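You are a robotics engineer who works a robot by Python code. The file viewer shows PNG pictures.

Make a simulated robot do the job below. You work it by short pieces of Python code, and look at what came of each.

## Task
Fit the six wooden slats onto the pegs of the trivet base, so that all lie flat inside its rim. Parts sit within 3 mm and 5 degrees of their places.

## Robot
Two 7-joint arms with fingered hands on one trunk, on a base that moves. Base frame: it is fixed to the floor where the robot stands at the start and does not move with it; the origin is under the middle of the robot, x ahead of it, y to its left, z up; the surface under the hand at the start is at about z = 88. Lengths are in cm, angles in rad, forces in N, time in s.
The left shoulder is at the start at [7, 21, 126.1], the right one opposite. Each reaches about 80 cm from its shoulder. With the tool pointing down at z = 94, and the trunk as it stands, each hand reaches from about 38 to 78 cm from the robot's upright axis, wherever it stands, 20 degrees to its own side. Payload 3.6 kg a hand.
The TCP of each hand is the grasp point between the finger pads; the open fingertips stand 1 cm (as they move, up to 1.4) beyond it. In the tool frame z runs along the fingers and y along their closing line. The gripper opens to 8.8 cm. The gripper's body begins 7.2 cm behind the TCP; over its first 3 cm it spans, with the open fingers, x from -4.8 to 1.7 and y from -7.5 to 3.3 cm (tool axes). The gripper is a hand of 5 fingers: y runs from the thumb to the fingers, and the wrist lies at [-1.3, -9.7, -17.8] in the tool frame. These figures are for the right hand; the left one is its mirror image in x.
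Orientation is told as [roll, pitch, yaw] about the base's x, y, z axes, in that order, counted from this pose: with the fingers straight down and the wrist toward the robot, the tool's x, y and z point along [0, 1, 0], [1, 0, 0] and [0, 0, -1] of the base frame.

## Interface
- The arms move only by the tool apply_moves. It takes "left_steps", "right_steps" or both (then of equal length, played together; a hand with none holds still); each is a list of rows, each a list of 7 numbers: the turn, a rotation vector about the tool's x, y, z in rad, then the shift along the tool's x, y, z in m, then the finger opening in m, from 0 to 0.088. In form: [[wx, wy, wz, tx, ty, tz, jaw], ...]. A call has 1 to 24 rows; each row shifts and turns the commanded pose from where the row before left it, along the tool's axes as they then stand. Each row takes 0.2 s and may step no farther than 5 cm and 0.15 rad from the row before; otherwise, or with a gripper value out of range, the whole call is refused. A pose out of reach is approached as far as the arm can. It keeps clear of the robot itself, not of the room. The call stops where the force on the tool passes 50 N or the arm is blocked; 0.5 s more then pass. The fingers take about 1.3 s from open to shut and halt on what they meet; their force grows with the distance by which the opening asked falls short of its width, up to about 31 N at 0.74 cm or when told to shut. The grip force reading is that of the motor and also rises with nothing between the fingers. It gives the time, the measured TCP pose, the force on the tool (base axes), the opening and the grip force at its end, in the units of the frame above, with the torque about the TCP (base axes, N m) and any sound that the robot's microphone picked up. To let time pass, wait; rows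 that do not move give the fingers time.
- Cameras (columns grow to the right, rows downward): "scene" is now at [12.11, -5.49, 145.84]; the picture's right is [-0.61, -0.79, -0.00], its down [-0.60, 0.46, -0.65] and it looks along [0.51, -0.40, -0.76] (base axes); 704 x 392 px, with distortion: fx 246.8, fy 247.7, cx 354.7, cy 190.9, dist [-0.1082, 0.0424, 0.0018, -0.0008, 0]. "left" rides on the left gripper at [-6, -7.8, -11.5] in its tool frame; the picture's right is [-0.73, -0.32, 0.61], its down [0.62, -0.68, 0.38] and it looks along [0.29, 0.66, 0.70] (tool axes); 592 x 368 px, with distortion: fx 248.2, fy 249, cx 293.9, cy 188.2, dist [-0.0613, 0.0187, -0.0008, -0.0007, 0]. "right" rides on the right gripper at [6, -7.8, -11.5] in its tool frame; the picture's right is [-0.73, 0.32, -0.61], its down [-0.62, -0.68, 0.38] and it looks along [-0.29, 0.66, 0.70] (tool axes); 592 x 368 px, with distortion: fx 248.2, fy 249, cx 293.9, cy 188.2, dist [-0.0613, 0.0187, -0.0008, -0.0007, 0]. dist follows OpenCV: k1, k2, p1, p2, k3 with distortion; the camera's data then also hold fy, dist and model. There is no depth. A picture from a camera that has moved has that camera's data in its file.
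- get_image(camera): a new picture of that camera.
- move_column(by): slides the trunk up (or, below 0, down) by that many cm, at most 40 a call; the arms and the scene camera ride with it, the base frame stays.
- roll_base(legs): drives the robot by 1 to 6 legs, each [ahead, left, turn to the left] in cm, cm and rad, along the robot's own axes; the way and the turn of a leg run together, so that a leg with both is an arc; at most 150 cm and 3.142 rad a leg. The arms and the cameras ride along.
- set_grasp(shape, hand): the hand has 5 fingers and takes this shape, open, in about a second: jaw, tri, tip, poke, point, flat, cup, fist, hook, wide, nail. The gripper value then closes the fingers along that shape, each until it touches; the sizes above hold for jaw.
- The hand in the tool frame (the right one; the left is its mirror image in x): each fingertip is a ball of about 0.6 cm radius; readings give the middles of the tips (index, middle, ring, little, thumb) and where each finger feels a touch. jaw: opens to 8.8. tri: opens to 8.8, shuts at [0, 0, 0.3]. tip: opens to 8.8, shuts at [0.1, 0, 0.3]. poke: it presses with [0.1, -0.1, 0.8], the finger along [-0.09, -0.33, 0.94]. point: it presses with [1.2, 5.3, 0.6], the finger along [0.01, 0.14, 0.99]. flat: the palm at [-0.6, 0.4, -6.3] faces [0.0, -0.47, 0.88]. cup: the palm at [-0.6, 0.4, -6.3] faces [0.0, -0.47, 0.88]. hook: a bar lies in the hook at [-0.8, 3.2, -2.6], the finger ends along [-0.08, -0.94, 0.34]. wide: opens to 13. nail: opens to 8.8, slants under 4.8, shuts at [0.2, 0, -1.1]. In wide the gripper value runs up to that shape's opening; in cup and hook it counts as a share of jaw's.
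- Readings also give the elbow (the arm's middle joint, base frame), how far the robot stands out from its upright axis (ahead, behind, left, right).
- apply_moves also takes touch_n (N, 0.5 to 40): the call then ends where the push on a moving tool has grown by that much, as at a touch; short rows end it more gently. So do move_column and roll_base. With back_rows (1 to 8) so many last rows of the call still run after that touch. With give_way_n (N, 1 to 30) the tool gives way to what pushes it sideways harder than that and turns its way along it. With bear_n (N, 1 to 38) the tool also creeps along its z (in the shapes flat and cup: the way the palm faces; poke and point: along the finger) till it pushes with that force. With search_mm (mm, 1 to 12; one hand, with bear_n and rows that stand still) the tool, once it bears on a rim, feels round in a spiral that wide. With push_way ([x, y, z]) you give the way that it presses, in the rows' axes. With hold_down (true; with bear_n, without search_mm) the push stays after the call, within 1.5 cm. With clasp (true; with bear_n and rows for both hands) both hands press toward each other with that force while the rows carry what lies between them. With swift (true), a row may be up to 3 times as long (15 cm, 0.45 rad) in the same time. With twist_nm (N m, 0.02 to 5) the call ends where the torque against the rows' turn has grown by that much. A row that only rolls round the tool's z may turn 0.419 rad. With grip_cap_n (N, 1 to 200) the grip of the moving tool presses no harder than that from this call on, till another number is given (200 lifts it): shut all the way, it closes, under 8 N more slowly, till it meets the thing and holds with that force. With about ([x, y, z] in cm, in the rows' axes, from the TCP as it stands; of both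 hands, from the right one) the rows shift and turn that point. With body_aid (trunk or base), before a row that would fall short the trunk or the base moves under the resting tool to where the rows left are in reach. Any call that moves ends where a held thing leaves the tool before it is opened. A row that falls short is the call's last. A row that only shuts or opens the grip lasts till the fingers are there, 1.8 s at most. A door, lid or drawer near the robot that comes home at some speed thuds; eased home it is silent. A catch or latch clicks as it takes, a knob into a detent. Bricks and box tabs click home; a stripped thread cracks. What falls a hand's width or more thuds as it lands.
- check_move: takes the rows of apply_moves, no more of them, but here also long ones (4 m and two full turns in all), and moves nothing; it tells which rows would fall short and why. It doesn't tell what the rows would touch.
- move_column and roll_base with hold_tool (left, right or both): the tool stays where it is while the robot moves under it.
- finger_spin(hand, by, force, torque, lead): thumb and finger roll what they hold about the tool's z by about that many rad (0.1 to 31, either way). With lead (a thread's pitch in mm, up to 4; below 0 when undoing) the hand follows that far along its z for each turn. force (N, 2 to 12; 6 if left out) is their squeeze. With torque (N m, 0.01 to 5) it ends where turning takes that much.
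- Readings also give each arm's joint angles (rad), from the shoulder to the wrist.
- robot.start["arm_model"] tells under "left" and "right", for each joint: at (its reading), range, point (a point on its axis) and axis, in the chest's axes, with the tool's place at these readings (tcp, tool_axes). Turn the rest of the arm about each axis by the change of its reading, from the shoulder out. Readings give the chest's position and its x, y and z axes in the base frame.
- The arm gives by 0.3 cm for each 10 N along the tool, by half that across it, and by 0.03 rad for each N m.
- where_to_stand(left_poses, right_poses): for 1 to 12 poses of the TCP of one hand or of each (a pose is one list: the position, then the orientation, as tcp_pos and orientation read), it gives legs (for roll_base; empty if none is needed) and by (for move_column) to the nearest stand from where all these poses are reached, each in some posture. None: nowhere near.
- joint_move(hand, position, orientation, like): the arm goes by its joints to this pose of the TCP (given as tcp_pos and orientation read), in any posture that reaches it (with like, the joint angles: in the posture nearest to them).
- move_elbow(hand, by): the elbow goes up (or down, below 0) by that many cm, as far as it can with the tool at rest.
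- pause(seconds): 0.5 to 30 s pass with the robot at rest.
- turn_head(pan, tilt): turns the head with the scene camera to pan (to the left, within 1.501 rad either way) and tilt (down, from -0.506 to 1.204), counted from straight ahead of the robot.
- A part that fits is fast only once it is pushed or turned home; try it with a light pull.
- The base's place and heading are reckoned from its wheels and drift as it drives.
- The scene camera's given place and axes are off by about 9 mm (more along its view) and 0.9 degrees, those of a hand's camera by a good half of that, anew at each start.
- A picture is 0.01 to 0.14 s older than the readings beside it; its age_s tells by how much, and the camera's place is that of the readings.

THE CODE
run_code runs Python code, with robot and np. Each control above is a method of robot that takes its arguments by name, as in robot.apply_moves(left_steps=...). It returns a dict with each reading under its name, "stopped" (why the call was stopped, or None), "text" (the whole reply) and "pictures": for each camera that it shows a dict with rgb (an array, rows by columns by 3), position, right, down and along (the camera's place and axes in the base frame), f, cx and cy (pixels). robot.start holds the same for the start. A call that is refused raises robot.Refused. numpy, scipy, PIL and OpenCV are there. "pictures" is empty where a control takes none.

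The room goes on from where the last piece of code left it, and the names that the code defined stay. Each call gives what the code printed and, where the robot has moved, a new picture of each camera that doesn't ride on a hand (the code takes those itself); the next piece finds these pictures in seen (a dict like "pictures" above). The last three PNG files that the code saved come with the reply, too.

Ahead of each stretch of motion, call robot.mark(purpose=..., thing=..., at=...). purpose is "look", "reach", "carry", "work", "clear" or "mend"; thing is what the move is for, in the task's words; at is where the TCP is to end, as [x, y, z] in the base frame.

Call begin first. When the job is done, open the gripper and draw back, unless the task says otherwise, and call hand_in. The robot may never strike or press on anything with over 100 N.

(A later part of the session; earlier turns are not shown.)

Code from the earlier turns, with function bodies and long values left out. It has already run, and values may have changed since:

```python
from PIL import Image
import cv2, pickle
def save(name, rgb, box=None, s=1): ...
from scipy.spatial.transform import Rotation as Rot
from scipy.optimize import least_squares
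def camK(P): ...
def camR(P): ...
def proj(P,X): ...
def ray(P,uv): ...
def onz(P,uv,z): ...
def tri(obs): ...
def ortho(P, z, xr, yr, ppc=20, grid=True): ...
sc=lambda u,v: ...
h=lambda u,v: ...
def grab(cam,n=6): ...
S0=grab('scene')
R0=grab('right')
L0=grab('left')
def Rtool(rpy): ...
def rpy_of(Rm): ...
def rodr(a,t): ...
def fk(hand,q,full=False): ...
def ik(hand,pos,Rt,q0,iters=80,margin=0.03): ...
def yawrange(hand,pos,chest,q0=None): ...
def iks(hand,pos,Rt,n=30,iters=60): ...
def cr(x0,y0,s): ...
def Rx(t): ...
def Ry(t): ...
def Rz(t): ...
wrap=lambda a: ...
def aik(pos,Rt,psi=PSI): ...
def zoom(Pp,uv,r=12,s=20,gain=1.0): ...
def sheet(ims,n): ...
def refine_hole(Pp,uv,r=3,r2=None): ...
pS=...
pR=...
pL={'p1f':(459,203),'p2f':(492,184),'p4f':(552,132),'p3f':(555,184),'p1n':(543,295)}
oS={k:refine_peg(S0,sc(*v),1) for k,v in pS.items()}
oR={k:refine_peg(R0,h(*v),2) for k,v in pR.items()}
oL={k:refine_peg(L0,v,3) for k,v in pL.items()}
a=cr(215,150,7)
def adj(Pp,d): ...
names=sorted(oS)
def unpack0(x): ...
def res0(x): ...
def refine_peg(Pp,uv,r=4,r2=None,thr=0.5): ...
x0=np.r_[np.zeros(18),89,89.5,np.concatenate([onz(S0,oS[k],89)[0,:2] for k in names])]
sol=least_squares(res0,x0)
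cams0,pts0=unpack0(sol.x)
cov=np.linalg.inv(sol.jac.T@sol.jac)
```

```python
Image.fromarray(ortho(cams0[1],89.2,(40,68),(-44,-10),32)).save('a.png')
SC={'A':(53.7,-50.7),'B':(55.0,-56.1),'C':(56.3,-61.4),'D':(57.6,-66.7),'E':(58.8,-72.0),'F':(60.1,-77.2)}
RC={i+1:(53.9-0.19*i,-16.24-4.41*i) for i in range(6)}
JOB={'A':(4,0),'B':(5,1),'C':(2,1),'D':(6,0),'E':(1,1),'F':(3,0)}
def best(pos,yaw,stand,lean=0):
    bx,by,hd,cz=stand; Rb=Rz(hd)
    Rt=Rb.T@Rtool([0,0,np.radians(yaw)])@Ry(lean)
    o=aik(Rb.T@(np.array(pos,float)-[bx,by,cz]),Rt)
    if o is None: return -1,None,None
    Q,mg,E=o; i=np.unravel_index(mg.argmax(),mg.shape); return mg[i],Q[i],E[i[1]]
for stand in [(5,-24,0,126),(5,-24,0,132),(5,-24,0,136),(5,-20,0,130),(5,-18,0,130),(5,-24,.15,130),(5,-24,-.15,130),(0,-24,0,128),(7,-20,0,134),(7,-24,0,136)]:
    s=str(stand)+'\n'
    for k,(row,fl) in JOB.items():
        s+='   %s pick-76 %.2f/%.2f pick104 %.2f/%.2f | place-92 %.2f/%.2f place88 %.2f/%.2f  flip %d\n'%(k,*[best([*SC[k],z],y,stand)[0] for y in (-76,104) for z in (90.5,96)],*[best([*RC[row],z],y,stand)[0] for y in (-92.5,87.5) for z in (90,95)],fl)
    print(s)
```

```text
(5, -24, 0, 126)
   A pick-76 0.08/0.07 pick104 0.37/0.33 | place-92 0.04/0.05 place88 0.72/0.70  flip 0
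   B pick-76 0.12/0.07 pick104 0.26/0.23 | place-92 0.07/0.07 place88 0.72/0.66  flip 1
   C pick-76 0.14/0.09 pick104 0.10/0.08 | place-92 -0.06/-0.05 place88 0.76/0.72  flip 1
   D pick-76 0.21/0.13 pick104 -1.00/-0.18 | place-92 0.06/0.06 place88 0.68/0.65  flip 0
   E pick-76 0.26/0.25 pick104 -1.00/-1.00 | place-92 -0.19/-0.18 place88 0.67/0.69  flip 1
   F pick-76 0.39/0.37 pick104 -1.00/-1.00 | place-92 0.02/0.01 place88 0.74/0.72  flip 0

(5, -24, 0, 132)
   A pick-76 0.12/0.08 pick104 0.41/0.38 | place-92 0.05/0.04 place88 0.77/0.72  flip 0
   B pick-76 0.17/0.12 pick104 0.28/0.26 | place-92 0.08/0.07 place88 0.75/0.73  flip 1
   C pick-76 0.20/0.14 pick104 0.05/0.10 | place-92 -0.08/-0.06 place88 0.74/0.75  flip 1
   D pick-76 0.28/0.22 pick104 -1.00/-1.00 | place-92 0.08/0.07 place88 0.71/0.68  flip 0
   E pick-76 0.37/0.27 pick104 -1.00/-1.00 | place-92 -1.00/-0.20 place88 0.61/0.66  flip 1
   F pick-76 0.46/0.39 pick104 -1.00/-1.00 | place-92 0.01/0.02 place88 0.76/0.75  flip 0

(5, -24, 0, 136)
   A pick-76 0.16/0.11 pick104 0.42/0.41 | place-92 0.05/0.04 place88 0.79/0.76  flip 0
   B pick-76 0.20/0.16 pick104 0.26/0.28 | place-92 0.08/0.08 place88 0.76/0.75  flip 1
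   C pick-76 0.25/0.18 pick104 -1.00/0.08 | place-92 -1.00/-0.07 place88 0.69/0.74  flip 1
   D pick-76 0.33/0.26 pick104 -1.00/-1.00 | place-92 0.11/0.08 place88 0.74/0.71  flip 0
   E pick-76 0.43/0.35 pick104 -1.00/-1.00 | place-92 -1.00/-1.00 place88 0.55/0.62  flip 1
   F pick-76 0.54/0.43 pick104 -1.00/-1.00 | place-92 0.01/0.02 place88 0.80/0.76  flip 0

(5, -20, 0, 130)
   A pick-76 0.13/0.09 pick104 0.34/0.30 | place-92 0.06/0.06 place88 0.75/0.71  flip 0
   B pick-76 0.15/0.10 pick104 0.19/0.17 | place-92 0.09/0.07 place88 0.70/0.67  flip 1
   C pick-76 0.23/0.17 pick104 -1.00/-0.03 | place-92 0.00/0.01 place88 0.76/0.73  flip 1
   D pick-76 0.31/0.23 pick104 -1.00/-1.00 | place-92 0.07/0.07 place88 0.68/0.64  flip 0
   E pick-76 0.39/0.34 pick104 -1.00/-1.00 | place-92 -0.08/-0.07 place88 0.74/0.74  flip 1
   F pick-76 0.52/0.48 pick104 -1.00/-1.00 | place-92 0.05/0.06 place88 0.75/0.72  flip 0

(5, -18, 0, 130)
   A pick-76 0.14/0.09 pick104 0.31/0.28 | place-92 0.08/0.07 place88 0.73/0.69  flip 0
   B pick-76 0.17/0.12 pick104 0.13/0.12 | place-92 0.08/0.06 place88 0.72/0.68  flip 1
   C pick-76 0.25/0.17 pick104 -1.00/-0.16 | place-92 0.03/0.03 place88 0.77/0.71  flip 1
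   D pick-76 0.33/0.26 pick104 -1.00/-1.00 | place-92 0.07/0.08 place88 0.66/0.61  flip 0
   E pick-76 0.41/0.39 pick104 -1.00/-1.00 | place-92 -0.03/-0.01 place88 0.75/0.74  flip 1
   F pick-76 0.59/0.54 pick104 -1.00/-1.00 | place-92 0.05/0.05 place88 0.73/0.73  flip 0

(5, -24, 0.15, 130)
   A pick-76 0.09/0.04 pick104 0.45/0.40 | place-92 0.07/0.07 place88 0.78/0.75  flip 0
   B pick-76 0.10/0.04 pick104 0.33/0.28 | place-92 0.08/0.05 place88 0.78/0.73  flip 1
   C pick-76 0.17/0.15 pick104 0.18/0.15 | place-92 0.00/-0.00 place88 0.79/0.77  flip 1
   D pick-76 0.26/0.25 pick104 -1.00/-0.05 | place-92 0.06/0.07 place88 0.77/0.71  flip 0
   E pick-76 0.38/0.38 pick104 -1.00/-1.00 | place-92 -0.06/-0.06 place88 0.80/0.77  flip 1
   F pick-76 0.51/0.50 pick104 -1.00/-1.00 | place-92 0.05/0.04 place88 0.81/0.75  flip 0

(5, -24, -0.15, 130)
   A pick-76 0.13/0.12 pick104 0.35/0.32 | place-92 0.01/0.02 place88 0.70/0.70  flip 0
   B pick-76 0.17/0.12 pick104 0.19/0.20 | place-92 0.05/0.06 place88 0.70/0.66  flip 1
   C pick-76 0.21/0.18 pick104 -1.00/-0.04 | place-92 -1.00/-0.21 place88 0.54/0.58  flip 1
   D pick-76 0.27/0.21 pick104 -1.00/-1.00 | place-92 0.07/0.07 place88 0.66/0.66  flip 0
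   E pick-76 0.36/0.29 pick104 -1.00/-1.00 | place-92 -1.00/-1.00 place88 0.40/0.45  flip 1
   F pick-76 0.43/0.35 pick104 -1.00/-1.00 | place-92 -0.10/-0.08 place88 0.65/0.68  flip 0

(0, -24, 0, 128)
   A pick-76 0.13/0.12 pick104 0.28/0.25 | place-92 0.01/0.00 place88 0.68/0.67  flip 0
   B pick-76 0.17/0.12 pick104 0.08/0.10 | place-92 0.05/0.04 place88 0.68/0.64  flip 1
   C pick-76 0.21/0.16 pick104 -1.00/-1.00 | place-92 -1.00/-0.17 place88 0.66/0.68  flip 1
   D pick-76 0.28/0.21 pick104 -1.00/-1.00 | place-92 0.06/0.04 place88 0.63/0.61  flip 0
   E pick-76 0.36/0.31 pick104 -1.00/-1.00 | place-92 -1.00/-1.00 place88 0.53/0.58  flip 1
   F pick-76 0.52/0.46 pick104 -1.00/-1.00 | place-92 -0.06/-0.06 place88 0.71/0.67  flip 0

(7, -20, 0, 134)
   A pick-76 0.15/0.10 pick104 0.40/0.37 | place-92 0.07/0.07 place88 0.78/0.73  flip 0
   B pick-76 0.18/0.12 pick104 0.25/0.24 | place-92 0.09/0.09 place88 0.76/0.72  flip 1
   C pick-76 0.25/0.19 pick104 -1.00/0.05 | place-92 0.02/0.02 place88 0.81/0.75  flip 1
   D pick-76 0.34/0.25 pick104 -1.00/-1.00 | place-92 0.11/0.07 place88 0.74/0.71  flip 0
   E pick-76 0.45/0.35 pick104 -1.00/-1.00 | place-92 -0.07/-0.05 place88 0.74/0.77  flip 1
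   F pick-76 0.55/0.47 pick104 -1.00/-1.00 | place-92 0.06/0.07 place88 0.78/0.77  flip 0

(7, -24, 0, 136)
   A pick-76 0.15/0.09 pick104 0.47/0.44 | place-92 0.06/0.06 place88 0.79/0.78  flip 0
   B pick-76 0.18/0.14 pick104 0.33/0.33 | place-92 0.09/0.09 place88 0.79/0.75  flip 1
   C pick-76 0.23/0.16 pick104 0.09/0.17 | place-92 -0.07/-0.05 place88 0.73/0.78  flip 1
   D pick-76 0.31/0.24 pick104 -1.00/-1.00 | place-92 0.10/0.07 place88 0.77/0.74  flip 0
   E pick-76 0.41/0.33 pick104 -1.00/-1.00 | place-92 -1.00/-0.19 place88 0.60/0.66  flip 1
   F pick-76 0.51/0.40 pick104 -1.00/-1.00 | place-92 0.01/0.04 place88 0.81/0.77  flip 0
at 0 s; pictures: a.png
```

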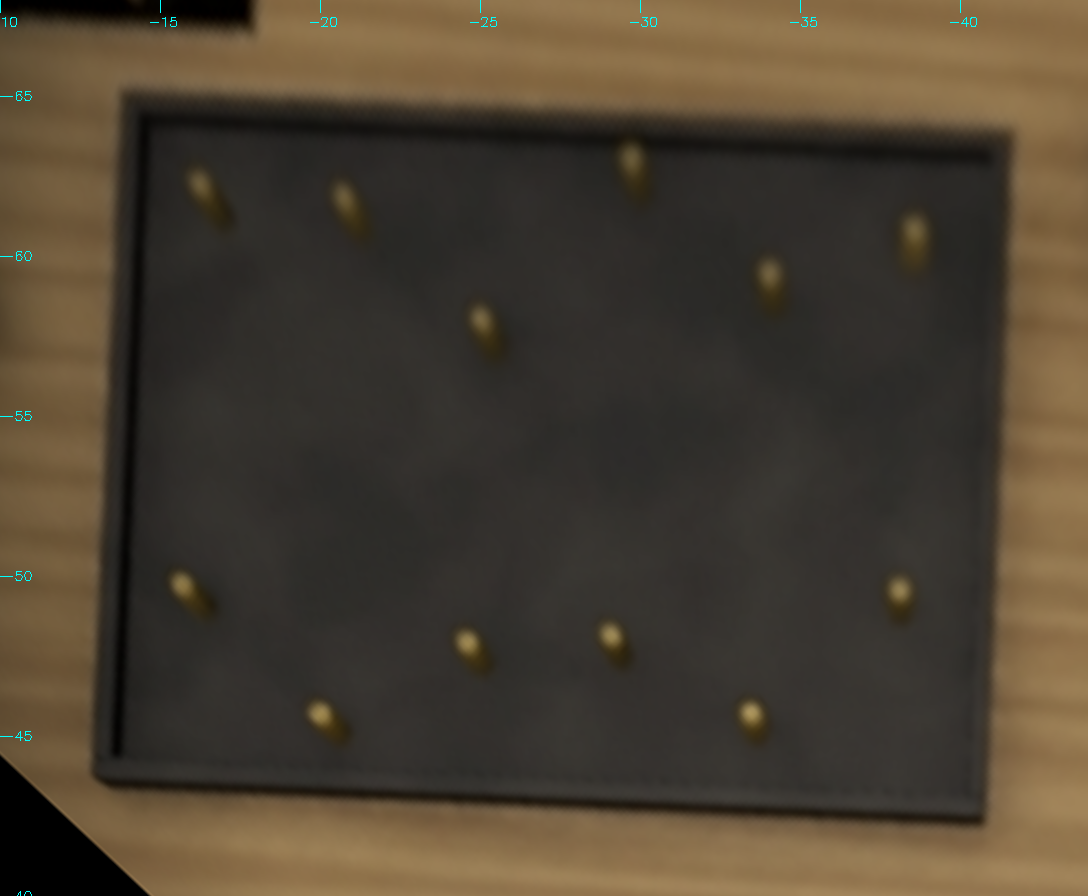

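```python
def allq(pos,yaw,stand,lean=0):
    bx,by,hd,cz=stand; Rb=Rz(hd)
    Rt=Rb.T@Rtool([0,0,np.radians(yaw)])@Ry(lean)
    return aik(Rb.T@(np.array(pos,float)-[bx,by,cz]),Rt)
def show(pos,yaw,stand,lean=0):
    o=allq(pos,yaw,stand,lean)
    if o is None: print('out'); return
    Q,mg,E=o
    for b in (0,1):
        ok=np.where(mg[b]>0)[0]
        if len(ok):
            for seg in np.split(ok,np.where(np.diff(ok)>1)[0]+1):
                i=seg[mg[b,seg].argmax()]
                print('    br',b,'psi',seg[0]*4,seg[-1]*4,'m %.2f'%mg[b,i],np.round(Q[b,i],2),np.round(E[i],0))
for stand in [(5,-16,0,132)]:
    for k,(row,fl) in JOB.items():
        print(k,'pick'); show([*SC[k],90.5],-76,stand)
        if k=='A': print(' 104'); show([*SC[k],90.5],104,stand); print(' 88'); show([*RC[row],90],87.5,stand)
        print(' place'); show([*RC[row],90],87.5 if fl else -92.5,stand)
for cz in (128,132,136,140):
  for bx in (2,5,8):
    for by in (-12,-16,-20):
        stand=(bx,by,0,cz)
        print(stand,'pickA %.2f %.2f pickF %.2f q4 %s row3 %.2f row4 %.2f row6 %.2f'%(best([*SC['A'],90.5],-76,stand)[0],best([*SC['A'],90.5],104,stand)[0],best([*SC['F'],90.5],-76,stand)[0],None if best([*SC['F'],90.5],-76,stand)[1] is None else round(best([*SC['F'],90.5],-76,stand)[1][3],2),*[best([*RC[r_],90.5],-92.5,stand)[0] for r_ in (3,4,6)]))
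```

```text
A pick
    br 0 psi 24 36 m 0.07 [ 0.33 -0.3   0.48  1.62 -0.9  -1.34  0.85] [ 19. -13. -27.]
    br 0 psi 224 248 m 0.16 [ 1.57  0.71 -2.41  1.62  1.   -1.23  2.56] [ 31. -40.  -2.]
    br 1 psi 24 36 m 0.07 [ 0.33 -0.3   0.48  1.62  2.24  1.34 -2.3 ] [ 19. -13. -27.]
    br 1 psi 136 136 m 0.01 [ 1.64 -0.39  2.53  1.62 -0.08  0.09 -1.41] [ 36. -11.  -0.]
    br 1 psi 224 248 m 0.16 [ 1.57  0.71 -2.41  1.62 -2.14  1.23 -0.58] [ 31. -40.  -2.]
 104
    br 0 psi 140 140 m 0.01 [ 1.49  0.18  2.53  0.92 -1.94 -1.41 -2.82] [ 36. -28.  -5.]
    br 0 psi 224 272 m 0.24 [ 1.33  0.82 -2.1   0.92  2.59 -1.18 -2.14] [ 28. -42.  -7.]
    br 1 psi 140 140 m 0.01 [1.49 0.18 2.53 0.92 1.2  1.41 0.32] [ 36. -28.  -5.]
    br 1 psi 216 272 m 0.27 [ 1.4   0.79 -2.28  0.92 -0.4   1.15  0.94] [ 29. -41.  -6.]
 88
    br 0 psi 232 320 m 0.72 [ 1.18  0.73 -1.77  1.44  1.99 -0.69 -1.18] [ 29. -39. -10.]
    br 1 psi 224 320 m 0.72 [ 1.18  0.73 -1.77  1.44 -1.15  0.69  1.96] [ 29. -39. -10.]
 place
    br 0 psi 220 232 m 0.08 [ 1.57  0.04 -2.49  1.34  1.64 -1.31  2.91] [ 37. -20.  -2.]
    br 1 psi 220 232 m 0.08 [ 1.57  0.04 -2.49  1.34 -1.5   1.31 -0.23] [ 37. -20.  -2.]
B pick
    br 0 psi 12 48 m 0.14 [ 0.46 -0.26  0.67  1.52 -0.9  -1.24  0.73] [ 22. -15. -26.]
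    br 0 psi 120 132 m 0.12 [ 1.59 -0.27  2.45  1.52 -2.56 -0.1   1.  ] [ 37. -14.  -2.]
    br 0 psi 140 140 m 0.00 [ 1.65 -0.2   2.56  1.52  2.59 -0.1   2.04] [ 37. -16.  -0.]
    br 0 psi 224 260 m 0.22 [ 1.5   0.84 -2.29  1.52  0.94 -1.2   2.38] [ 29. -42.  -3.]
    br 1 psi 12 48 m 0.14 [ 0.46 -0.26  0.67  1.52  2.24  1.24 -2.42] [ 22. -15. -26.]
    br 1 psi 120 140 m 0.12 [ 1.59 -0.27  2.45  1.52  0.58  0.1  -2.14] [ 37. -14.  -2.]
    br 1 psi 224 260 m 0.22 [ 1.5   0.84 -2.29  1.52 -2.2   1.2  -0.76] [ 29. -42.  -3.]
 place
    br 0 psi 124 140 m 0.07 [ 1.59 -0.3   2.5   1.42 -1.42 -1.24 -2.76] [ 37. -13.  -2.]
    br 0 psi 228 316 m 0.70 [ 1.2   0.81 -1.81  1.42  2.11 -0.72 -1.33] [ 28. -41.  -9.]
    br 1 psi 124 140 m 0.07 [ 1.59 -0.3   2.5   1.42  1.72  1.24  0.38] [ 37. -13.  -2.]
    br 1 psi 224 316 m 0.70 [ 1.2   0.81 -1.81  1.42 -1.03  0.72  1.82] [ 28. -41.  -9.]
C pick
    br 0 psi 0 132 m 0.24 [ 0.56 -0.15  0.78  1.38 -0.87 -1.17  0.67] [ 25. -18. -25.]
    br 0 psi 224 276 m 0.31 [ 1.46  0.9  -2.24  1.38  0.94 -1.11  2.22] [ 27. -43.  -4.]
    br 1 psi 0 140 m 0.24 [ 0.56 -0.15  0.78  1.38  2.27  1.17 -2.47] [ 25. -18. -25.]
    br 1 psi 224 276 m 0.31 [ 1.46  0.9  -2.24  1.38 -2.2   1.11 -0.92] [ 27. -43.  -4.]
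 place
    br 0 psi 232 332 m 0.77 [ 1.18  0.53 -1.78  1.39  1.85 -0.64 -0.94] [ 32. -34. -11.]
    br 1 psi 220 332 m 0.77 [ 1.18  0.53 -1.78  1.39 -1.29  0.64  2.2 ] [ 32. -34. -11.]
D pick
    br 0 psi 0 132 m 0.34 [ 0.69 -0.05  0.91  1.19 -0.9  -1.07  0.61] [ 28. -22. -23.]
    br 0 psi 220 356 m 0.40 [ 1.4   0.92 -2.16  1.19  0.98 -1.01  2.04] [ 27. -44.  -5.]
    br 1 psi 0 140 m 0.34 [ 0.69 -0.05  0.91  1.19  2.24  1.07 -2.53] [ 28. -22. -23.]
    br 1 psi 220 296 m 0.40 [ 1.4   0.92 -2.16  1.19 -2.16  1.01 -1.1 ] [ 27. -44.  -5.]
    br 1 psi 344 356 m 0.09 [ 0.46  0.26  0.35  1.19  2.69  1.32 -2.2 ] [ 22. -30. -25.]
 place
    br 0 psi 224 236 m 0.10 [ 1.57  0.31 -2.45  1.49  1.43 -1.31  2.88] [ 37. -29.  -2.]
    br 1 psi 224 236 m 0.10 [ 1.57  0.31 -2.45  1.49 -1.71  1.31 -0.26] [ 37. -29.  -2.]
E pick
    br 0 psi 0 132 m 0.49 [ 1.31  0.09  2.06  0.94 -1.99 -0.44  0.53] [ 36. -26.  -9.]
    br 0 psi 216 356 m 0.49 [ 1.31  0.9  -2.07  0.94  1.07 -0.9   1.82] [ 27. -43.  -7.]
    br 1 psi 0 140 m 0.45 [ 0.81  0.1   1.02  0.94  2.17  0.96 -2.54] [ 30. -26. -20.]
    br 1 psi 216 300 m 0.49 [ 1.31  0.9  -2.07  0.94 -2.07  0.9  -1.32] [ 27. -43.  -7.]
    br 1 psi 348 356 m 0.15 [ 0.59  0.35  0.38  0.94  2.71  1.19 -2.23] [ 25. -33. -22.]
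 place
    br 0 psi 232 340 m 0.76 [ 1.16  0.42 -1.74  1.34  1.77 -0.66 -0.84] [ 33. -31. -12.]
    br 1 psi 220 340 m 0.72 [ 1.21  0.42 -1.81  1.34 -1.31  0.61  2.28] [ 34. -31. -11.]
F pick
    br 0 psi 0 132 m 0.43 [ 0.84  0.48  0.39  0.46 -0.51 -0.95  0.92] [ 28. -36. -16.]
    br 0 psi 208 356 m 0.43 [ 1.22  0.75 -2.12  0.46  1.43 -0.75  1.44] [ 29. -40. -10.]
    br 1 psi 0 136 m 0.43 [ 0.87  0.42  0.65  0.46  2.4   0.91 -2.28] [ 29. -35. -16.]
    br 1 psi 208 304 m 0.43 [ 1.22  0.75 -2.12  0.46 -1.71  0.75 -1.7 ] [ 29. -40. -10.]
    br 1 psi 348 356 m 0.17 [ 0.83  0.49  0.33  0.46  2.69  0.96 -2.2 ] [ 28. -36. -16.]
 place
    br 0 psi 220 228 m 0.08 [ 1.54 -0.08 -2.48  1.23  1.72 -1.34  2.89] [ 37. -17.  -3.]
    br 1 psi 220 228 m 0.08 [ 1.54 -0.08 -2.48  1.23 -1.42  1.34 -0.25] [ 37. -17.  -3.]
(2, -12, 0, 128) pickA 0.17 0.03 pickF -1.00 q4 None row3 0.06 row4 0.07 row6 0.07
(2, -16, 0, 128) pickA 0.15 0.17 pickF -1.00 q4 None row3 0.05 row4 0.06 row6 0.08
(2, -20, 0, 128) pickA 0.14 0.26 pickF 0.59 q4 0.66 row3 0.02 row4 0.06 row6 0.08
(5, -12, 0, 128) pickA 0.15 0.17 pickF -1.00 q4 None row3 0.06 row4 0.09 row6 0.07
(5, -16, 0, 128) pickA 0.12 0.26 pickF 0.64 q4 0.71 row3 0.07 row4 0.06 row6 0.06
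(5, -20, 0, 128) pickA 0.11 0.34 pickF 0.51 q4 0.93 row3 0.04 row4 0.07 row6 0.08
(8, -12, 0, 128) pickA 0.12 0.23 pickF 0.67 q4 0.71 row3 0.08 row4 0.08 row6 0.07
(8, -16, 0, 128) pickA 0.08 0.32 pickF 0.58 q4 0.96 row3 0.07 row4 0.08 row6 0.06
(8, -20, 0, 128) pickA 0.09 0.39 pickF 0.47 q4 1.13 row3 0.07 row4 0.07 row6 0.07
(2, -12, 0, 132) pickA 0.22 -1.00 pickF -1.00 q4 None row3 0.08 row4 0.09 row6 0.12
(2, -16, 0, 132) pickA 0.19 0.14 pickF -1.00 q4 None row3 0.05 row4 0.08 row6 0.09
(2, -20, 0, 132) pickA 0.18 0.26 pickF 0.31 q4 0.35 row3 0.03 row4 0.05 row6 0.09
(5, -12, 0, 132) pickA 0.19 0.15 pickF -1.00 q4 None row3 0.08 row4 0.08 row6 0.11
(5, -16, 0, 132) pickA 0.16 0.27 pickF 0.43 q4 0.46 row3 0.07 row4 0.08 row6 0.10
(5, -20, 0, 132) pickA 0.15 0.34 pickF 0.55 q4 0.78 row3 0.04 row4 0.08 row6 0.08
(8, -12, 0, 132) pickA 0.16 0.25 pickF 0.42 q4 0.45 row3 0.07 row4 0.08 row6 0.08
(8, -16, 0, 132) pickA 0.12 0.33 pickF 0.61 q4 0.8 row3 0.08 row4 0.07 row6 0.10
(8, -20, 0, 132) pickA 0.12 0.40 pickF 0.49 q4 1.0 row3 0.06 row4 0.08 row6 0.09
(2, -12, 0, 136) pickA 0.27 -1.00 pickF -1.00 q4 None row3 0.08 row4 0.11 row6 0.15
(2, -16, 0, 136) pickA 0.23 -1.00 pickF -1.00 q4 None row3 0.06 row4 0.08 row6 0.14
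(2, -20, 0, 136) pickA 0.21 0.21 pickF -1.00 q4 None row3 0.03 row4 0.06 row6 0.11
(5, -12, 0, 136) pickA 0.23 0.06 pickF -1.00 q4 None row3 0.09 row4 0.12 row6 0.12
(5, -16, 0, 136) pickA 0.20 0.24 pickF -1.00 q4 None row3 0.07 row4 0.10 row6 0.12
(5, -20, 0, 136) pickA 0.19 0.34 pickF 0.48 q4 0.52 row3 0.04 row4 0.07 row6 0.12
(8, -12, 0, 136) pickA 0.20 0.24 pickF -1.00 q4 None row3 0.10 row4 0.10 row6 0.10
(8, -16, 0, 136) pickA 0.18 0.34 pickF 0.52 q4 0.56 row3 0.09 row4 0.10 row6 0.09
(8, -20, 0, 136) pickA 0.16 0.42 pickF 0.58 q4 0.83 row3 0.06 row4 0.09 row6 0.09
(2, -12, 0, 140) pickA 0.33 -1.00 pickF -1.00 q4 None row3 0.11 row4 0.12 row6 0.17
(2, -16, 0, 140) pickA 0.28 -1.00 pickF -1.00 q4 None row3 0.08 row4 0.11 row6 0.14
(2, -20, 0, 140) pickA 0.24 -1.00 pickF -1.00 q4 None row3 0.02 row4 0.08 row6 0.13
(5, -12, 0, 140) pickA 0.29 -1.00 pickF -1.00 q4 None row3 0.10 row4 0.12 row6 0.16
(5, -16, 0, 140) pickA 0.25 0.09 pickF -1.00 q4 None row3 0.08 row4 0.10 row6 0.14
(5, -20, 0, 140) pickA 0.22 0.29 pickF -1.00 q4 None row3 0.05 row4 0.08 row6 0.12
(8, -12, 0, 140) pickA 0.27 0.15 pickF -1.00 q4 None row3 0.10 row4 0.12 row6 0.14
(8, -16, 0, 140) pickA 0.23 0.31 pickF -1.00 q4 None row3 0.09 row4 0.11 row6 0.13
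(8, -20, 0, 140) pickA 0.19 0.41 pickF 0.52 q4 0.55 row3 0.06 row4 0.09 row6 0.12
at 0 s; pictures: none, as the robot has not moved
```

```python
last=robot.start
def pose(hand='right',r=None):
    r=r or last
    return np.array(r[hand+'_tcp_pos'],float),Rtool(r[hand+'_orientation'])
def Y(deg): return Rtool([0,0,np.radians(deg)])
def rows_from(poses,p0,R0_,jaw):
    out=[]; jaws=np.broadcast_to(jaw,(len(poses),))
    for (p,Rm),j in zip(poses,jaws):
        w=Rot.from_matrix(R0_.T@Rm).as_rotvec(); t=R0_.T@(np.asarray(p,float)-p0)/100
        out.append([*map(float,w),*map(float,t),float(j)]); p0,R0_=np.asarray(p,float),Rm
    return out
def chk(wps,off=(0,0,0),hand='right'):
    p0,R_=pose(hand)
    rows=rows_from([(np.array(p,float)-off,Y(y)) for p,y in wps],p0,R_,0.05)
    return robot.check_move(**{hand+'_steps':rows})
for off in [(5,-18,0),(5,-18,5)]:
    print('off',off)
    r=chk([((50,-55,108),50),((*SC['A'],98),104),((*SC['A'],90.5),104),((*SC['A'],96),104),((*RC[4],95),88),((*RC[4],89.5),88),((*RC[4],98),88),((55,-43,100),5),((*SC['B'],96),-76),((*SC['B'],90.5),-76),((*SC['B'],96),-76),((55,-45,99),5),((*RC[5],95),88),((*RC[5],90),88)],off); print(r['text'])
    r=chk([((50,-60,108),-20),((*SC['F'],96),-76),((*SC['F'],90.5),-76),((*SC['F'],96),-76),((*RC[6],95),-92.5),((*RC[6],90),-92.5),((*RC[6],95),-92.5),((*RC[3],95),-92.5),((*RC[3],90),-92.5)],off); print(r['text'])
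print(r.keys())
print(robot.where_to_stand(right_poses=[[*SC['F'],90.5,0,0,-1.33],[*SC['B'],90.5,0,0,-1.33],[*SC['A'],90.5,0,0,1.81],[*RC[3],90,0,0,-1.61],[*RC[6],90,0,0,-1.61],[*RC[1],90,0,0,1.53]])['text'])
```

```text
off (5, -18, 0)
right hand would fall short: row 3, 4, 5, 6, 7, 8, 9, 10, 11, 12, 13, 14 (row 3: joint 1, 5 at its end (1 is at the shoulder); short by 7.4 cm and 0.0 rad; another posture of the arm reaches the last pose; with body_aid the robot looks for a place from which the rows are in reach)
right fingertips at the last pose, as now bent (base frame): [[47.8, -11.0, 89.8], [49.2, -11.0, 89.7], [50.6, -11.0, 90.0], [51.9, -11.2, 91.6], [47.9, -20.9, 89.9]]
right hand would fall short: row 2, 3, 4, 5, 6, 7, 8, 9 (row 2: joint 1 at its end (1 is at the shoulder); short by 1.0 cm and 0.035 rad; another posture of the arm reaches the last pose; with body_aid the robot looks for a place from which the rows are in reach)
right fingertips at the last pose, as now bent (base frame): [[48.7, -12.0, 89.8], [47.3, -12.1, 89.7], [45.9, -12.0, 90.0], [44.7, -11.7, 91.6], [48.7, -2.1, 89.9]]
off (5, -18, 5)
right hand would fall short: row 2, 3, 4, 5, 6, 7, 8, 9, 10, 11, 12, 13, 14 (row 2: joint 1, 5 at its end (1 is at the shoulder); short by 3.0 cm and 0.244 rad; another posture of the arm reaches the last pose; with body_aid the robot looks for a place from which the rows are in reach)
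right fingertips at the last pose, as now bent (base frame): [[47.8, -11.0, 84.8], [49.2, -11.0, 84.7], [50.6, -11.0, 85.0], [51.9, -11.3, 86.6], [47.9, -20.9, 84.9]]
right hand would fall short: row 2, 3, 4, 5, 6, 7, 8, 9 (row 2: joint 1 at its end (1 is at the shoulder); short by 4.3 cm and 0.175 rad; another posture of the arm reaches the last pose; with body_aid the robot looks for a place from which the rows are in reach)
right fingertips at the last pose, as now bent (base frame): [[48.7, -12.0, 84.8], [47.3, -12.1, 84.7], [45.9, -12.0, 85.0], [44.7, -11.7, 86.6], [48.7, -2.1, 84.9]]
dict_keys(['stopped', 'text', 'right hand would fall short', 'right fingertips at the last pose, as now bent (base frame)', 'pictures'])
legs: [[15.0, -15.0, 0.0]]
by: -10.0
at 0 s; pictures: scene
```

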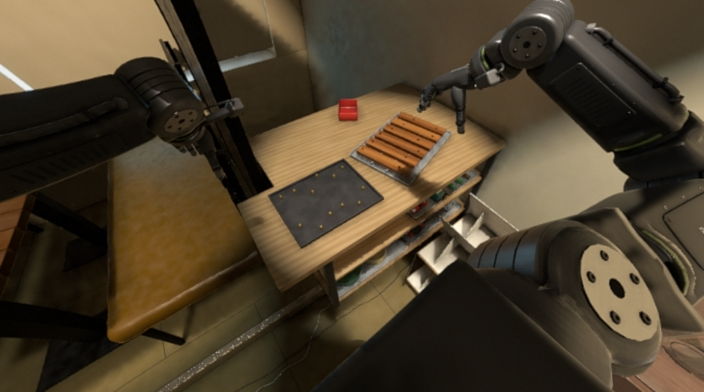

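```python
PS={'pF':[*SC['F'],90.5,0,0,-1.33],'pB':[*SC['B'],90.5,0,0,-1.33],'pA':[*SC['A'],90.5,0,0,1.81],'r3':[*RC[3],90,0,0,-1.61],'r6':[*RC[6],90,0,0,-1.61],'r1':[*RC[1],90,0,0,1.53]}
for off in [(5,-18,0),(5,-18,5),(5,-16,3),(7,-17,6),(5,-20,6)]:
    s=''
    for k,p in PS.items():
        q=list(np.array(p)-np.r_[off,0,0,0])
        r=robot.where_to_stand(right_poses=[q]); s+=' | %s %s %s'%(k,r.get('legs'),r.get('by'))
    print(off,s)
# the black post and surroundings
print(tri([(S0,(272.6,186)),(R0,h(328,131)),(L0,h(864,348))]))
save('a.png',S0['rgb'],(100,0,330,260),4)
```

```text
(5, -18, 0)  | pF [[7.5, -7.5, 0.0]] 0.0 | pB [] 0.0 | pA [[7.5, 0.0, 0.0]] 0.0 | r3 [[0.0, 7.5, 0.0]] 0.0 | r6 [] 0.0 | r1 [] 0.0
(5, -18, 5)  | pF [[15.0, 0.0, 0.0]] 0.0 | pB [] 0.0 | pA [[7.5, -7.5, 0.0]] 0.0 | r3 [[7.5, 0.0, 0.0]] 0.0 | r6 [] 0.0 | r1 [[7.5, 0.0, 0.0]] 0.0
(5, -16, 3)  | pF [[15.0, 0.0, 0.0]] 0.0 | pB [] 0.0 | pA [[7.5, -7.5, 0.0]] 0.0 | r3 [[7.5, 0.0, 0.0]] 0.0 | r6 [] 0.0 | r1 [[7.5, 0.0, 0.0]] 0.0
(7, -17, 6)  | pF [[7.5, -7.5, 0.0]] 0.0 | pB [] 0.0 | pA [[7.5, 0.0, 0.0]] 0.0 | r3 [] -10.0 | r6 [] 0.0 | r1 [] -10.0
(5, -20, 6)  | pF [[7.5, -7.5, 0.0]] 0.0 | pB [] 0.0 | pA [[7.5, -7.5, 0.0]] 0.0 | r3 [[7.5, 7.5, 0.0]] 0.0 | r6 [] 0.0 | r1 [[7.5, 0.0, 0.0]] 0.0
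(array([ 69.478, -16.792,  86.719]), [array([1.6, 0.3]), array([-3.5, -0.4]), array([-2.8, -4.1])])
at 0 s; pictures: scene, a.png
```

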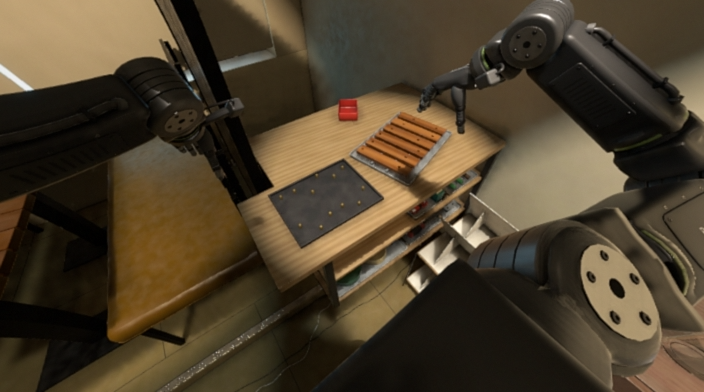

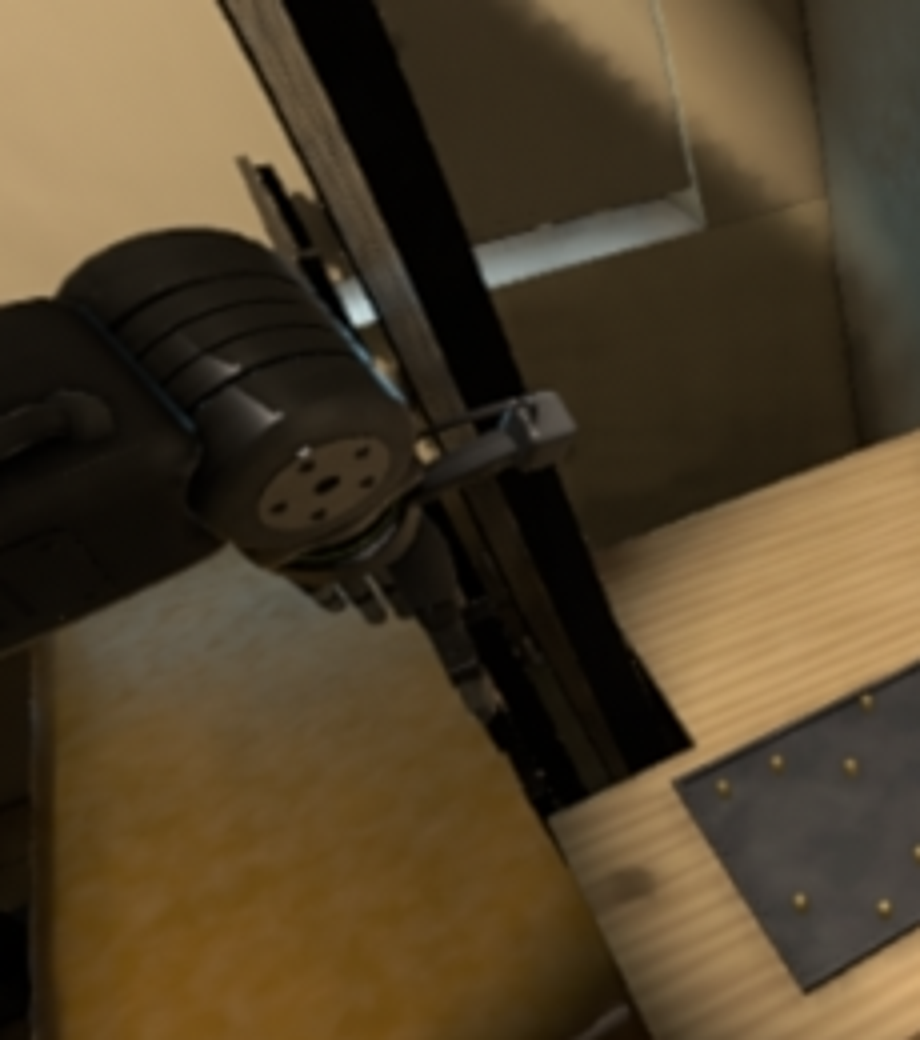

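```python
for off in [(5,-18,0),(5,-18,4),(6,-19,3)]:
    for k,p in PS.items():
        r=chk([(p[:3],np.degrees(p[5]))],off); print(off,k,r['right hand would fall short'])
for p,y in [((44,21,100),-55),((43,22,104),-55),((44,22,102),-45)]:
    r=chk([((52,8,110),y/2),(p,y)],hand='left'); print(r['text'])
```

```text
(5, -18, 0) pF row 1 (row 1: joint 1 at its end (1 is at the shoulder); short by 4.3 cm and 0.14 rad; another posture of the arm reaches the last pose; with body_aid the robot looks for a place from which the rows are in reach)
(5, -18, 0) pB row 1 (row 1: joint 1, 2 at its end (1 is at the shoulder); short by 1.1 cm and 0.035 rad; another posture of the arm reaches the last pose; with body_aid the robot looks for a place from which the rows are in reach)
(5, -18, 0) pA row 1 (row 1: joint 1, 5 at its end (1 is at the shoulder); short by 4.9 cm and 0.262 rad; another posture of the arm reaches the last pose; with body_aid the robot looks for a place from which the rows are in reach)
(5, -18, 0) r3 row 1 (row 1: joint 1, 6 at its end (1 is at the shoulder); short by 39.3 cm and 1.292 rad; another posture of the arm reaches the last pose; with body_aid the robot looks for a place from which the rows are in reach)
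(5, -18, 0) r6 row 1 (row 1: joint 1, 6 at its end (1 is at the shoulder); short by 29.2 cm and 1.187 rad; another posture of the arm reaches the last pose; with body_aid the robot looks for a place from which the rows are in reach)
(5, -18, 0) r1 row 1 (row 1: joint 1, 2 at its end (1 is at the shoulder); short by 12.9 cm and 0.349 rad; another posture of the arm reaches the last pose; with body_aid the robot looks for a place from which the rows are in reach)
(5, -18, 4) pF row 1 (row 1: joint 1 at its end (1 is at the shoulder); short by 7.0 cm and 0.227 rad; another posture of the arm reaches the last pose; with body_aid the robot looks for a place from which the rows are in reach)
(5, -18, 4) pB row 1 (row 1: joint 1, 2 at its end (1 is at the shoulder); short by 4.0 cm and 0.14 rad; another posture of the arm reaches the last pose; with body_aid the robot looks for a place from which the rows are in reach)
(5, -18, 4) pA row 1 (row 1: joint 1, 5 at its end (1 is at the shoulder); short by 7.7 cm and 0.367 rad; another posture of the arm reaches the last pose; with body_aid the robot looks for a place from which the rows are in reach)
(5, -18, 4) r3 row 1 (row 1: joint 1, 4, 6 at its end (1 is at the shoulder); short by 40.1 cm and 1.257 rad; another posture of the arm reaches the last pose; with body_aid the robot looks for a place from which the rows are in reach)
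(5, -18, 4) r6 row 1 (row 1: joint 1, 6 at its end (1 is at the shoulder); short by 30.3 cm and 1.152 rad; another posture of the arm reaches the last pose; with body_aid the robot looks for a place from which the rows are in reach)
(5, -18, 4) r1 row 1 (row 1: joint 1, 2 at its end (1 is at the shoulder); short by 15.6 cm and 0.401 rad; another posture of the arm reaches the last pose; with body_aid the robot looks for a place from which the rows are in reach)
(6, -19, 3) pF row 1 (row 1: joint 1 at its end (1 is at the shoulder); short by 5.4 cm and 0.175 rad; another posture of the arm reaches the last pose; with body_aid the robot looks for a place from which the rows are in reach)
(6, -19, 3) pB row 1 (row 1: joint 1, 2 at its end (1 is at the shoulder); short by 3.1 cm and 0.105 rad; another posture of the arm reaches the last pose; with body_aid the robot looks for a place from which the rows are in reach)
(6, -19, 3) pA row 1 (row 1: joint 1, 5 at its end (1 is at the shoulder); short by 6.5 cm and 0.314 rad; another posture of the arm reaches the last pose; with body_aid the robot looks for a place from which the rows are in reach)
(6, -19, 3) r3 row 1 (row 1: joint 1, 4, 6 at its end (1 is at the shoulder); short by 41.2 cm and 1.292 rad; another posture of the arm reaches the last pose; with body_aid the robot looks for a place from which the rows are in reach)
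(6, -19, 3) r6 row 1 (row 1: joint 1, 6 at its end (1 is at the shoulder); short by 31.0 cm and 1.187 rad; another posture of the arm reaches the last pose; with body_aid the robot looks for a place from which the rows are in reach)
(6, -19, 3) r1 row 1 (row 1: joint 1, 2 at its end (1 is at the shoulder); short by 15.2 cm and 0.401 rad; another posture of the arm reaches the last pose; with body_aid the robot looks for a place from which the rows are in reach)
every row is in reach
left fingertips at the last pose, as now bent (base frame): [[46.3, 16.8, 99.8], [47.5, 17.5, 99.7], [48.7, 18.3, 100.0], [49.6, 19.2, 101.6], [41.0, 25.2, 99.8]]
every row is in reach
left fingertips at the last pose, as now bent (base frame): [[45.3, 17.8, 103.8], [46.5, 18.5, 103.7], [47.7, 19.3, 104.0], [48.6, 20.3, 105.6], [40.0, 26.2, 103.8]]
every row is in reach
left fingertips at the last pose, as now bent (base frame): [[47.0, 18.3, 101.8], [48.1, 19.2, 101.7], [49.1, 20.2, 102.0], [49.8, 21.3, 103.6], [40.4, 25.6, 101.8]]
at 0 s; pictures: scene
```

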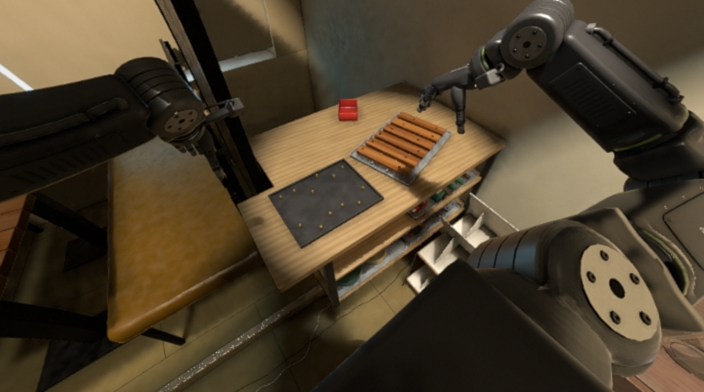

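```python
from scipy.interpolate import PchipInterpolator, CubicSpline
LOG=[]
def do(r,quiet=False):
    global last
    last=r; LOG.append({k:v for k,v in r.items() if k!='pictures'})
    if not quiet:
        ks=['stopped','time','right_tcp_pos','right_orientation','right_force','right_torque','right_gripper_width','right_grasp_force','right_joint angles','right_elbow','chest position']
        print('; '.join('%s=%s'%(k.replace('right_',''),r.get(k)) for k in ks))
        extra=[k for k in r if k not in robot.start]
        for k in extra: print('   >>',k,':',r[k])
    return r
def path(wps,hand='right',vmax=4.0,wmax=0.135,nmin=2,start=None):
    """smooth path through waypoints (x,y,z,yaw_deg[,roll,pitch]); returns poses"""
    p0,R_=pose(hand) if start is None else start; e=rpy_of(R_)
    W=[np.r_[p0,np.degrees(e[2]),np.degrees(e[0]),np.degrees(e[1])]]+[np.r_[np.array(w,float),np.zeros(6-len(w))] for w in wps]
    W=np.array(W); d=np.diff(W,axis=0)
    seg=np.maximum(np.linalg.norm(d[:,:3],axis=1)/vmax,np.radians(np.linalg.norm(d[:,3:],axis=1))/wmax)
    s=np.r_[0,np.cumsum(np.maximum(seg,0.8))]; f=PchipInterpolator(s,W)
    ss=np.linspace(0,s[-1],400); D=np.diff(f(ss),axis=0)
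    c=np.r_[0,np.cumsum(np.maximum(np.linalg.norm(D[:,:3],axis=1)/vmax,np.radians(np.linalg.norm(D[:,3:],axis=1))/wmax)+1e-9)]
    n=max(nmin,int(np.ceil(c[-1]+1.0)))
    v=np.ones(n); v[0]=v[-1]=0.5
    t=np.cumsum(v)/v.sum()*c[-1]
    X=f(np.interp(t,c,ss))
    return [(x[:3],Rtool(np.radians([x[4],x[5],x[3]]))) for x in X]
def go(wps,jaw,hand='right',check=True,dry=False,vmax=4.0,wmax=0.135,nmin=2,**kw):
    ps=path(wps,hand,vmax,wmax,nmin); p0,R_=pose(hand)
    rows=rows_from(ps,p0,R_,jaw)
    if check or dry:
        sub=list(range(len(ps))) if len(ps)<=24 else sorted(set(np.linspace(0,len(ps)-1,24).astype(int)))
        c=robot.check_move(**{hand+'_steps':rows_from([ps[i] for i in sub],p0,R_,np.ravel(jaw)[-1])})
        if 'every row is in reach' not in c['text']:
            print('CHECK:',len(rows),c['text']); return None
        if dry: print('ok',len(rows)); return True
    for i in range(0,len(rows),24):
        r=do(robot.apply_moves(**{hand+'_steps':rows[i:i+24]},**kw))
        if r['stopped']: break
    return r
robot.mark(purpose='clear',thing='idle left hand, away from the trivet base',at=[43,22,102])
r=go([(51,8,110,-25),(43,22,102,-50)],0.088,hand='left')
print(r['left_tcp_pos'],r['left_orientation'],r['left_joint angles'],r['left_elbow'],r['stands out'], list(r['pictures']))
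if not r['stopped']:
    robot.mark(purpose='reach',thing='wooden slats',at=[40.6,-64,118.6])
    r=do(robot.roll_base(legs=[[6,-19,0]])); print(r['text'])
S1=grab('scene'); L1_=grab('left'); R1=grab('right')
save('l.png',L1_['rgb'],None,2); save('r.png',R1['rgb'],None,2)
```

```text
stopped=None; time=3.3; tcp_pos=[34.69, -45.15, 118.57]; orientation=[0.002, 0.0, 0.002]; force=[-0.3, 0.0, -0.3]; torque=[-0.02, 0.0, -0.02]; gripper_width=8.8; grasp_force=0.0; joint angles=[-1.161, 1.197, 1.653, 2.192, 1.562, -1.408, 0.251]; elbow=[-0.89, -50.56, 123.08]; chest position=[0.23, -0.13, 126.07]
   >> left joints allow a turn about the tool's z of : [2.094, -2.618]
[42.97, 21.99, 102.0] [-0.001, 0.0, -0.868] [1.66, 1.332, -1.897, 2.194, 1.445, -0.719, 0.005] [16.7, 50.19, 126.33] [49.6, 26.7, 57.0, 56.5] []
stopped=None; time=5.7; tcp_pos=[40.4, -64.33, 118.61]; orientation=[0.002, 0.0, -0.002]; force=[-0.3, -1.0, 0.0]; torque=[0.02, -0.01, -0.01]; gripper_width=8.8; grasp_force=0.1; joint angles=[-1.161, 1.197, 1.653, 2.192, 1.562, -1.408, 0.251]; elbow=[4.9, -69.92, 123.09]; chest position=[6.06, -19.21, 126.16]
time: 5.7
left_tcp_pos: [48.98, 2.66, 102.06]
left_orientation: [-0.002, 0.0, -0.87]
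left_force: [0.3, 0.5, 0.3]
left_torque: [0.01, -0.03, -0.04]
left_gripper_width: 8.75
left_grasp_force: 0.0
left_shape: jaw
left_fingertips: [[-0.44, 4.85, 0.15], [0.87, 5.01, 0.27], [2.32, 5.01, 0.07], [3.64, 4.84, -1.62], [0.06, -5.0, 0.08]]
left_joint angles: [1.662, 1.332, -1.897, 2.194, 1.445, -0.719, 0.005]
left_elbow: [23.17, 31.17, 126.28]
right_tcp_pos: [40.4, -64.33, 118.61]
right_orientation: [0.002, 0.0, -0.002]
right_force: [-0.3, -1.0, 0.0]
right_torque: [0.02, -0.01, -0.01]
right_gripper_width: 8.8
right_grasp_force: 0.1
right_shape: jaw
right_fingertips: [[0.47, 4.85, 0.2], [-0.97, 5.01, 0.3], [-2.28, 5.02, 0.0], [-3.54, 4.85, -1.61], [-0.01, -5.02, 0.07]]
right_joint angles: [-1.161, 1.197, 1.653, 2.192, 1.562, -1.408, 0.251]
right_elbow: [4.9, -69.92, 123.09]
trunk travel left (down, up): [-79.8, 14.2]
robot x, y, heading: [6.1, -19.39, -0.002]
stands out: [49.6, 26.7, 57.1, 56.4]
chest position: [6.06, -19.21, 126.16]
chest axes: [[1.0, -0.0024, -0.001], [0.0024, 1.0, -0.0002], [0.001, 0.0002, 1.0]]
head pan, tilt: [-0.656, 0.862]
at 6 s; pictures: scene, l.png, r.png
```

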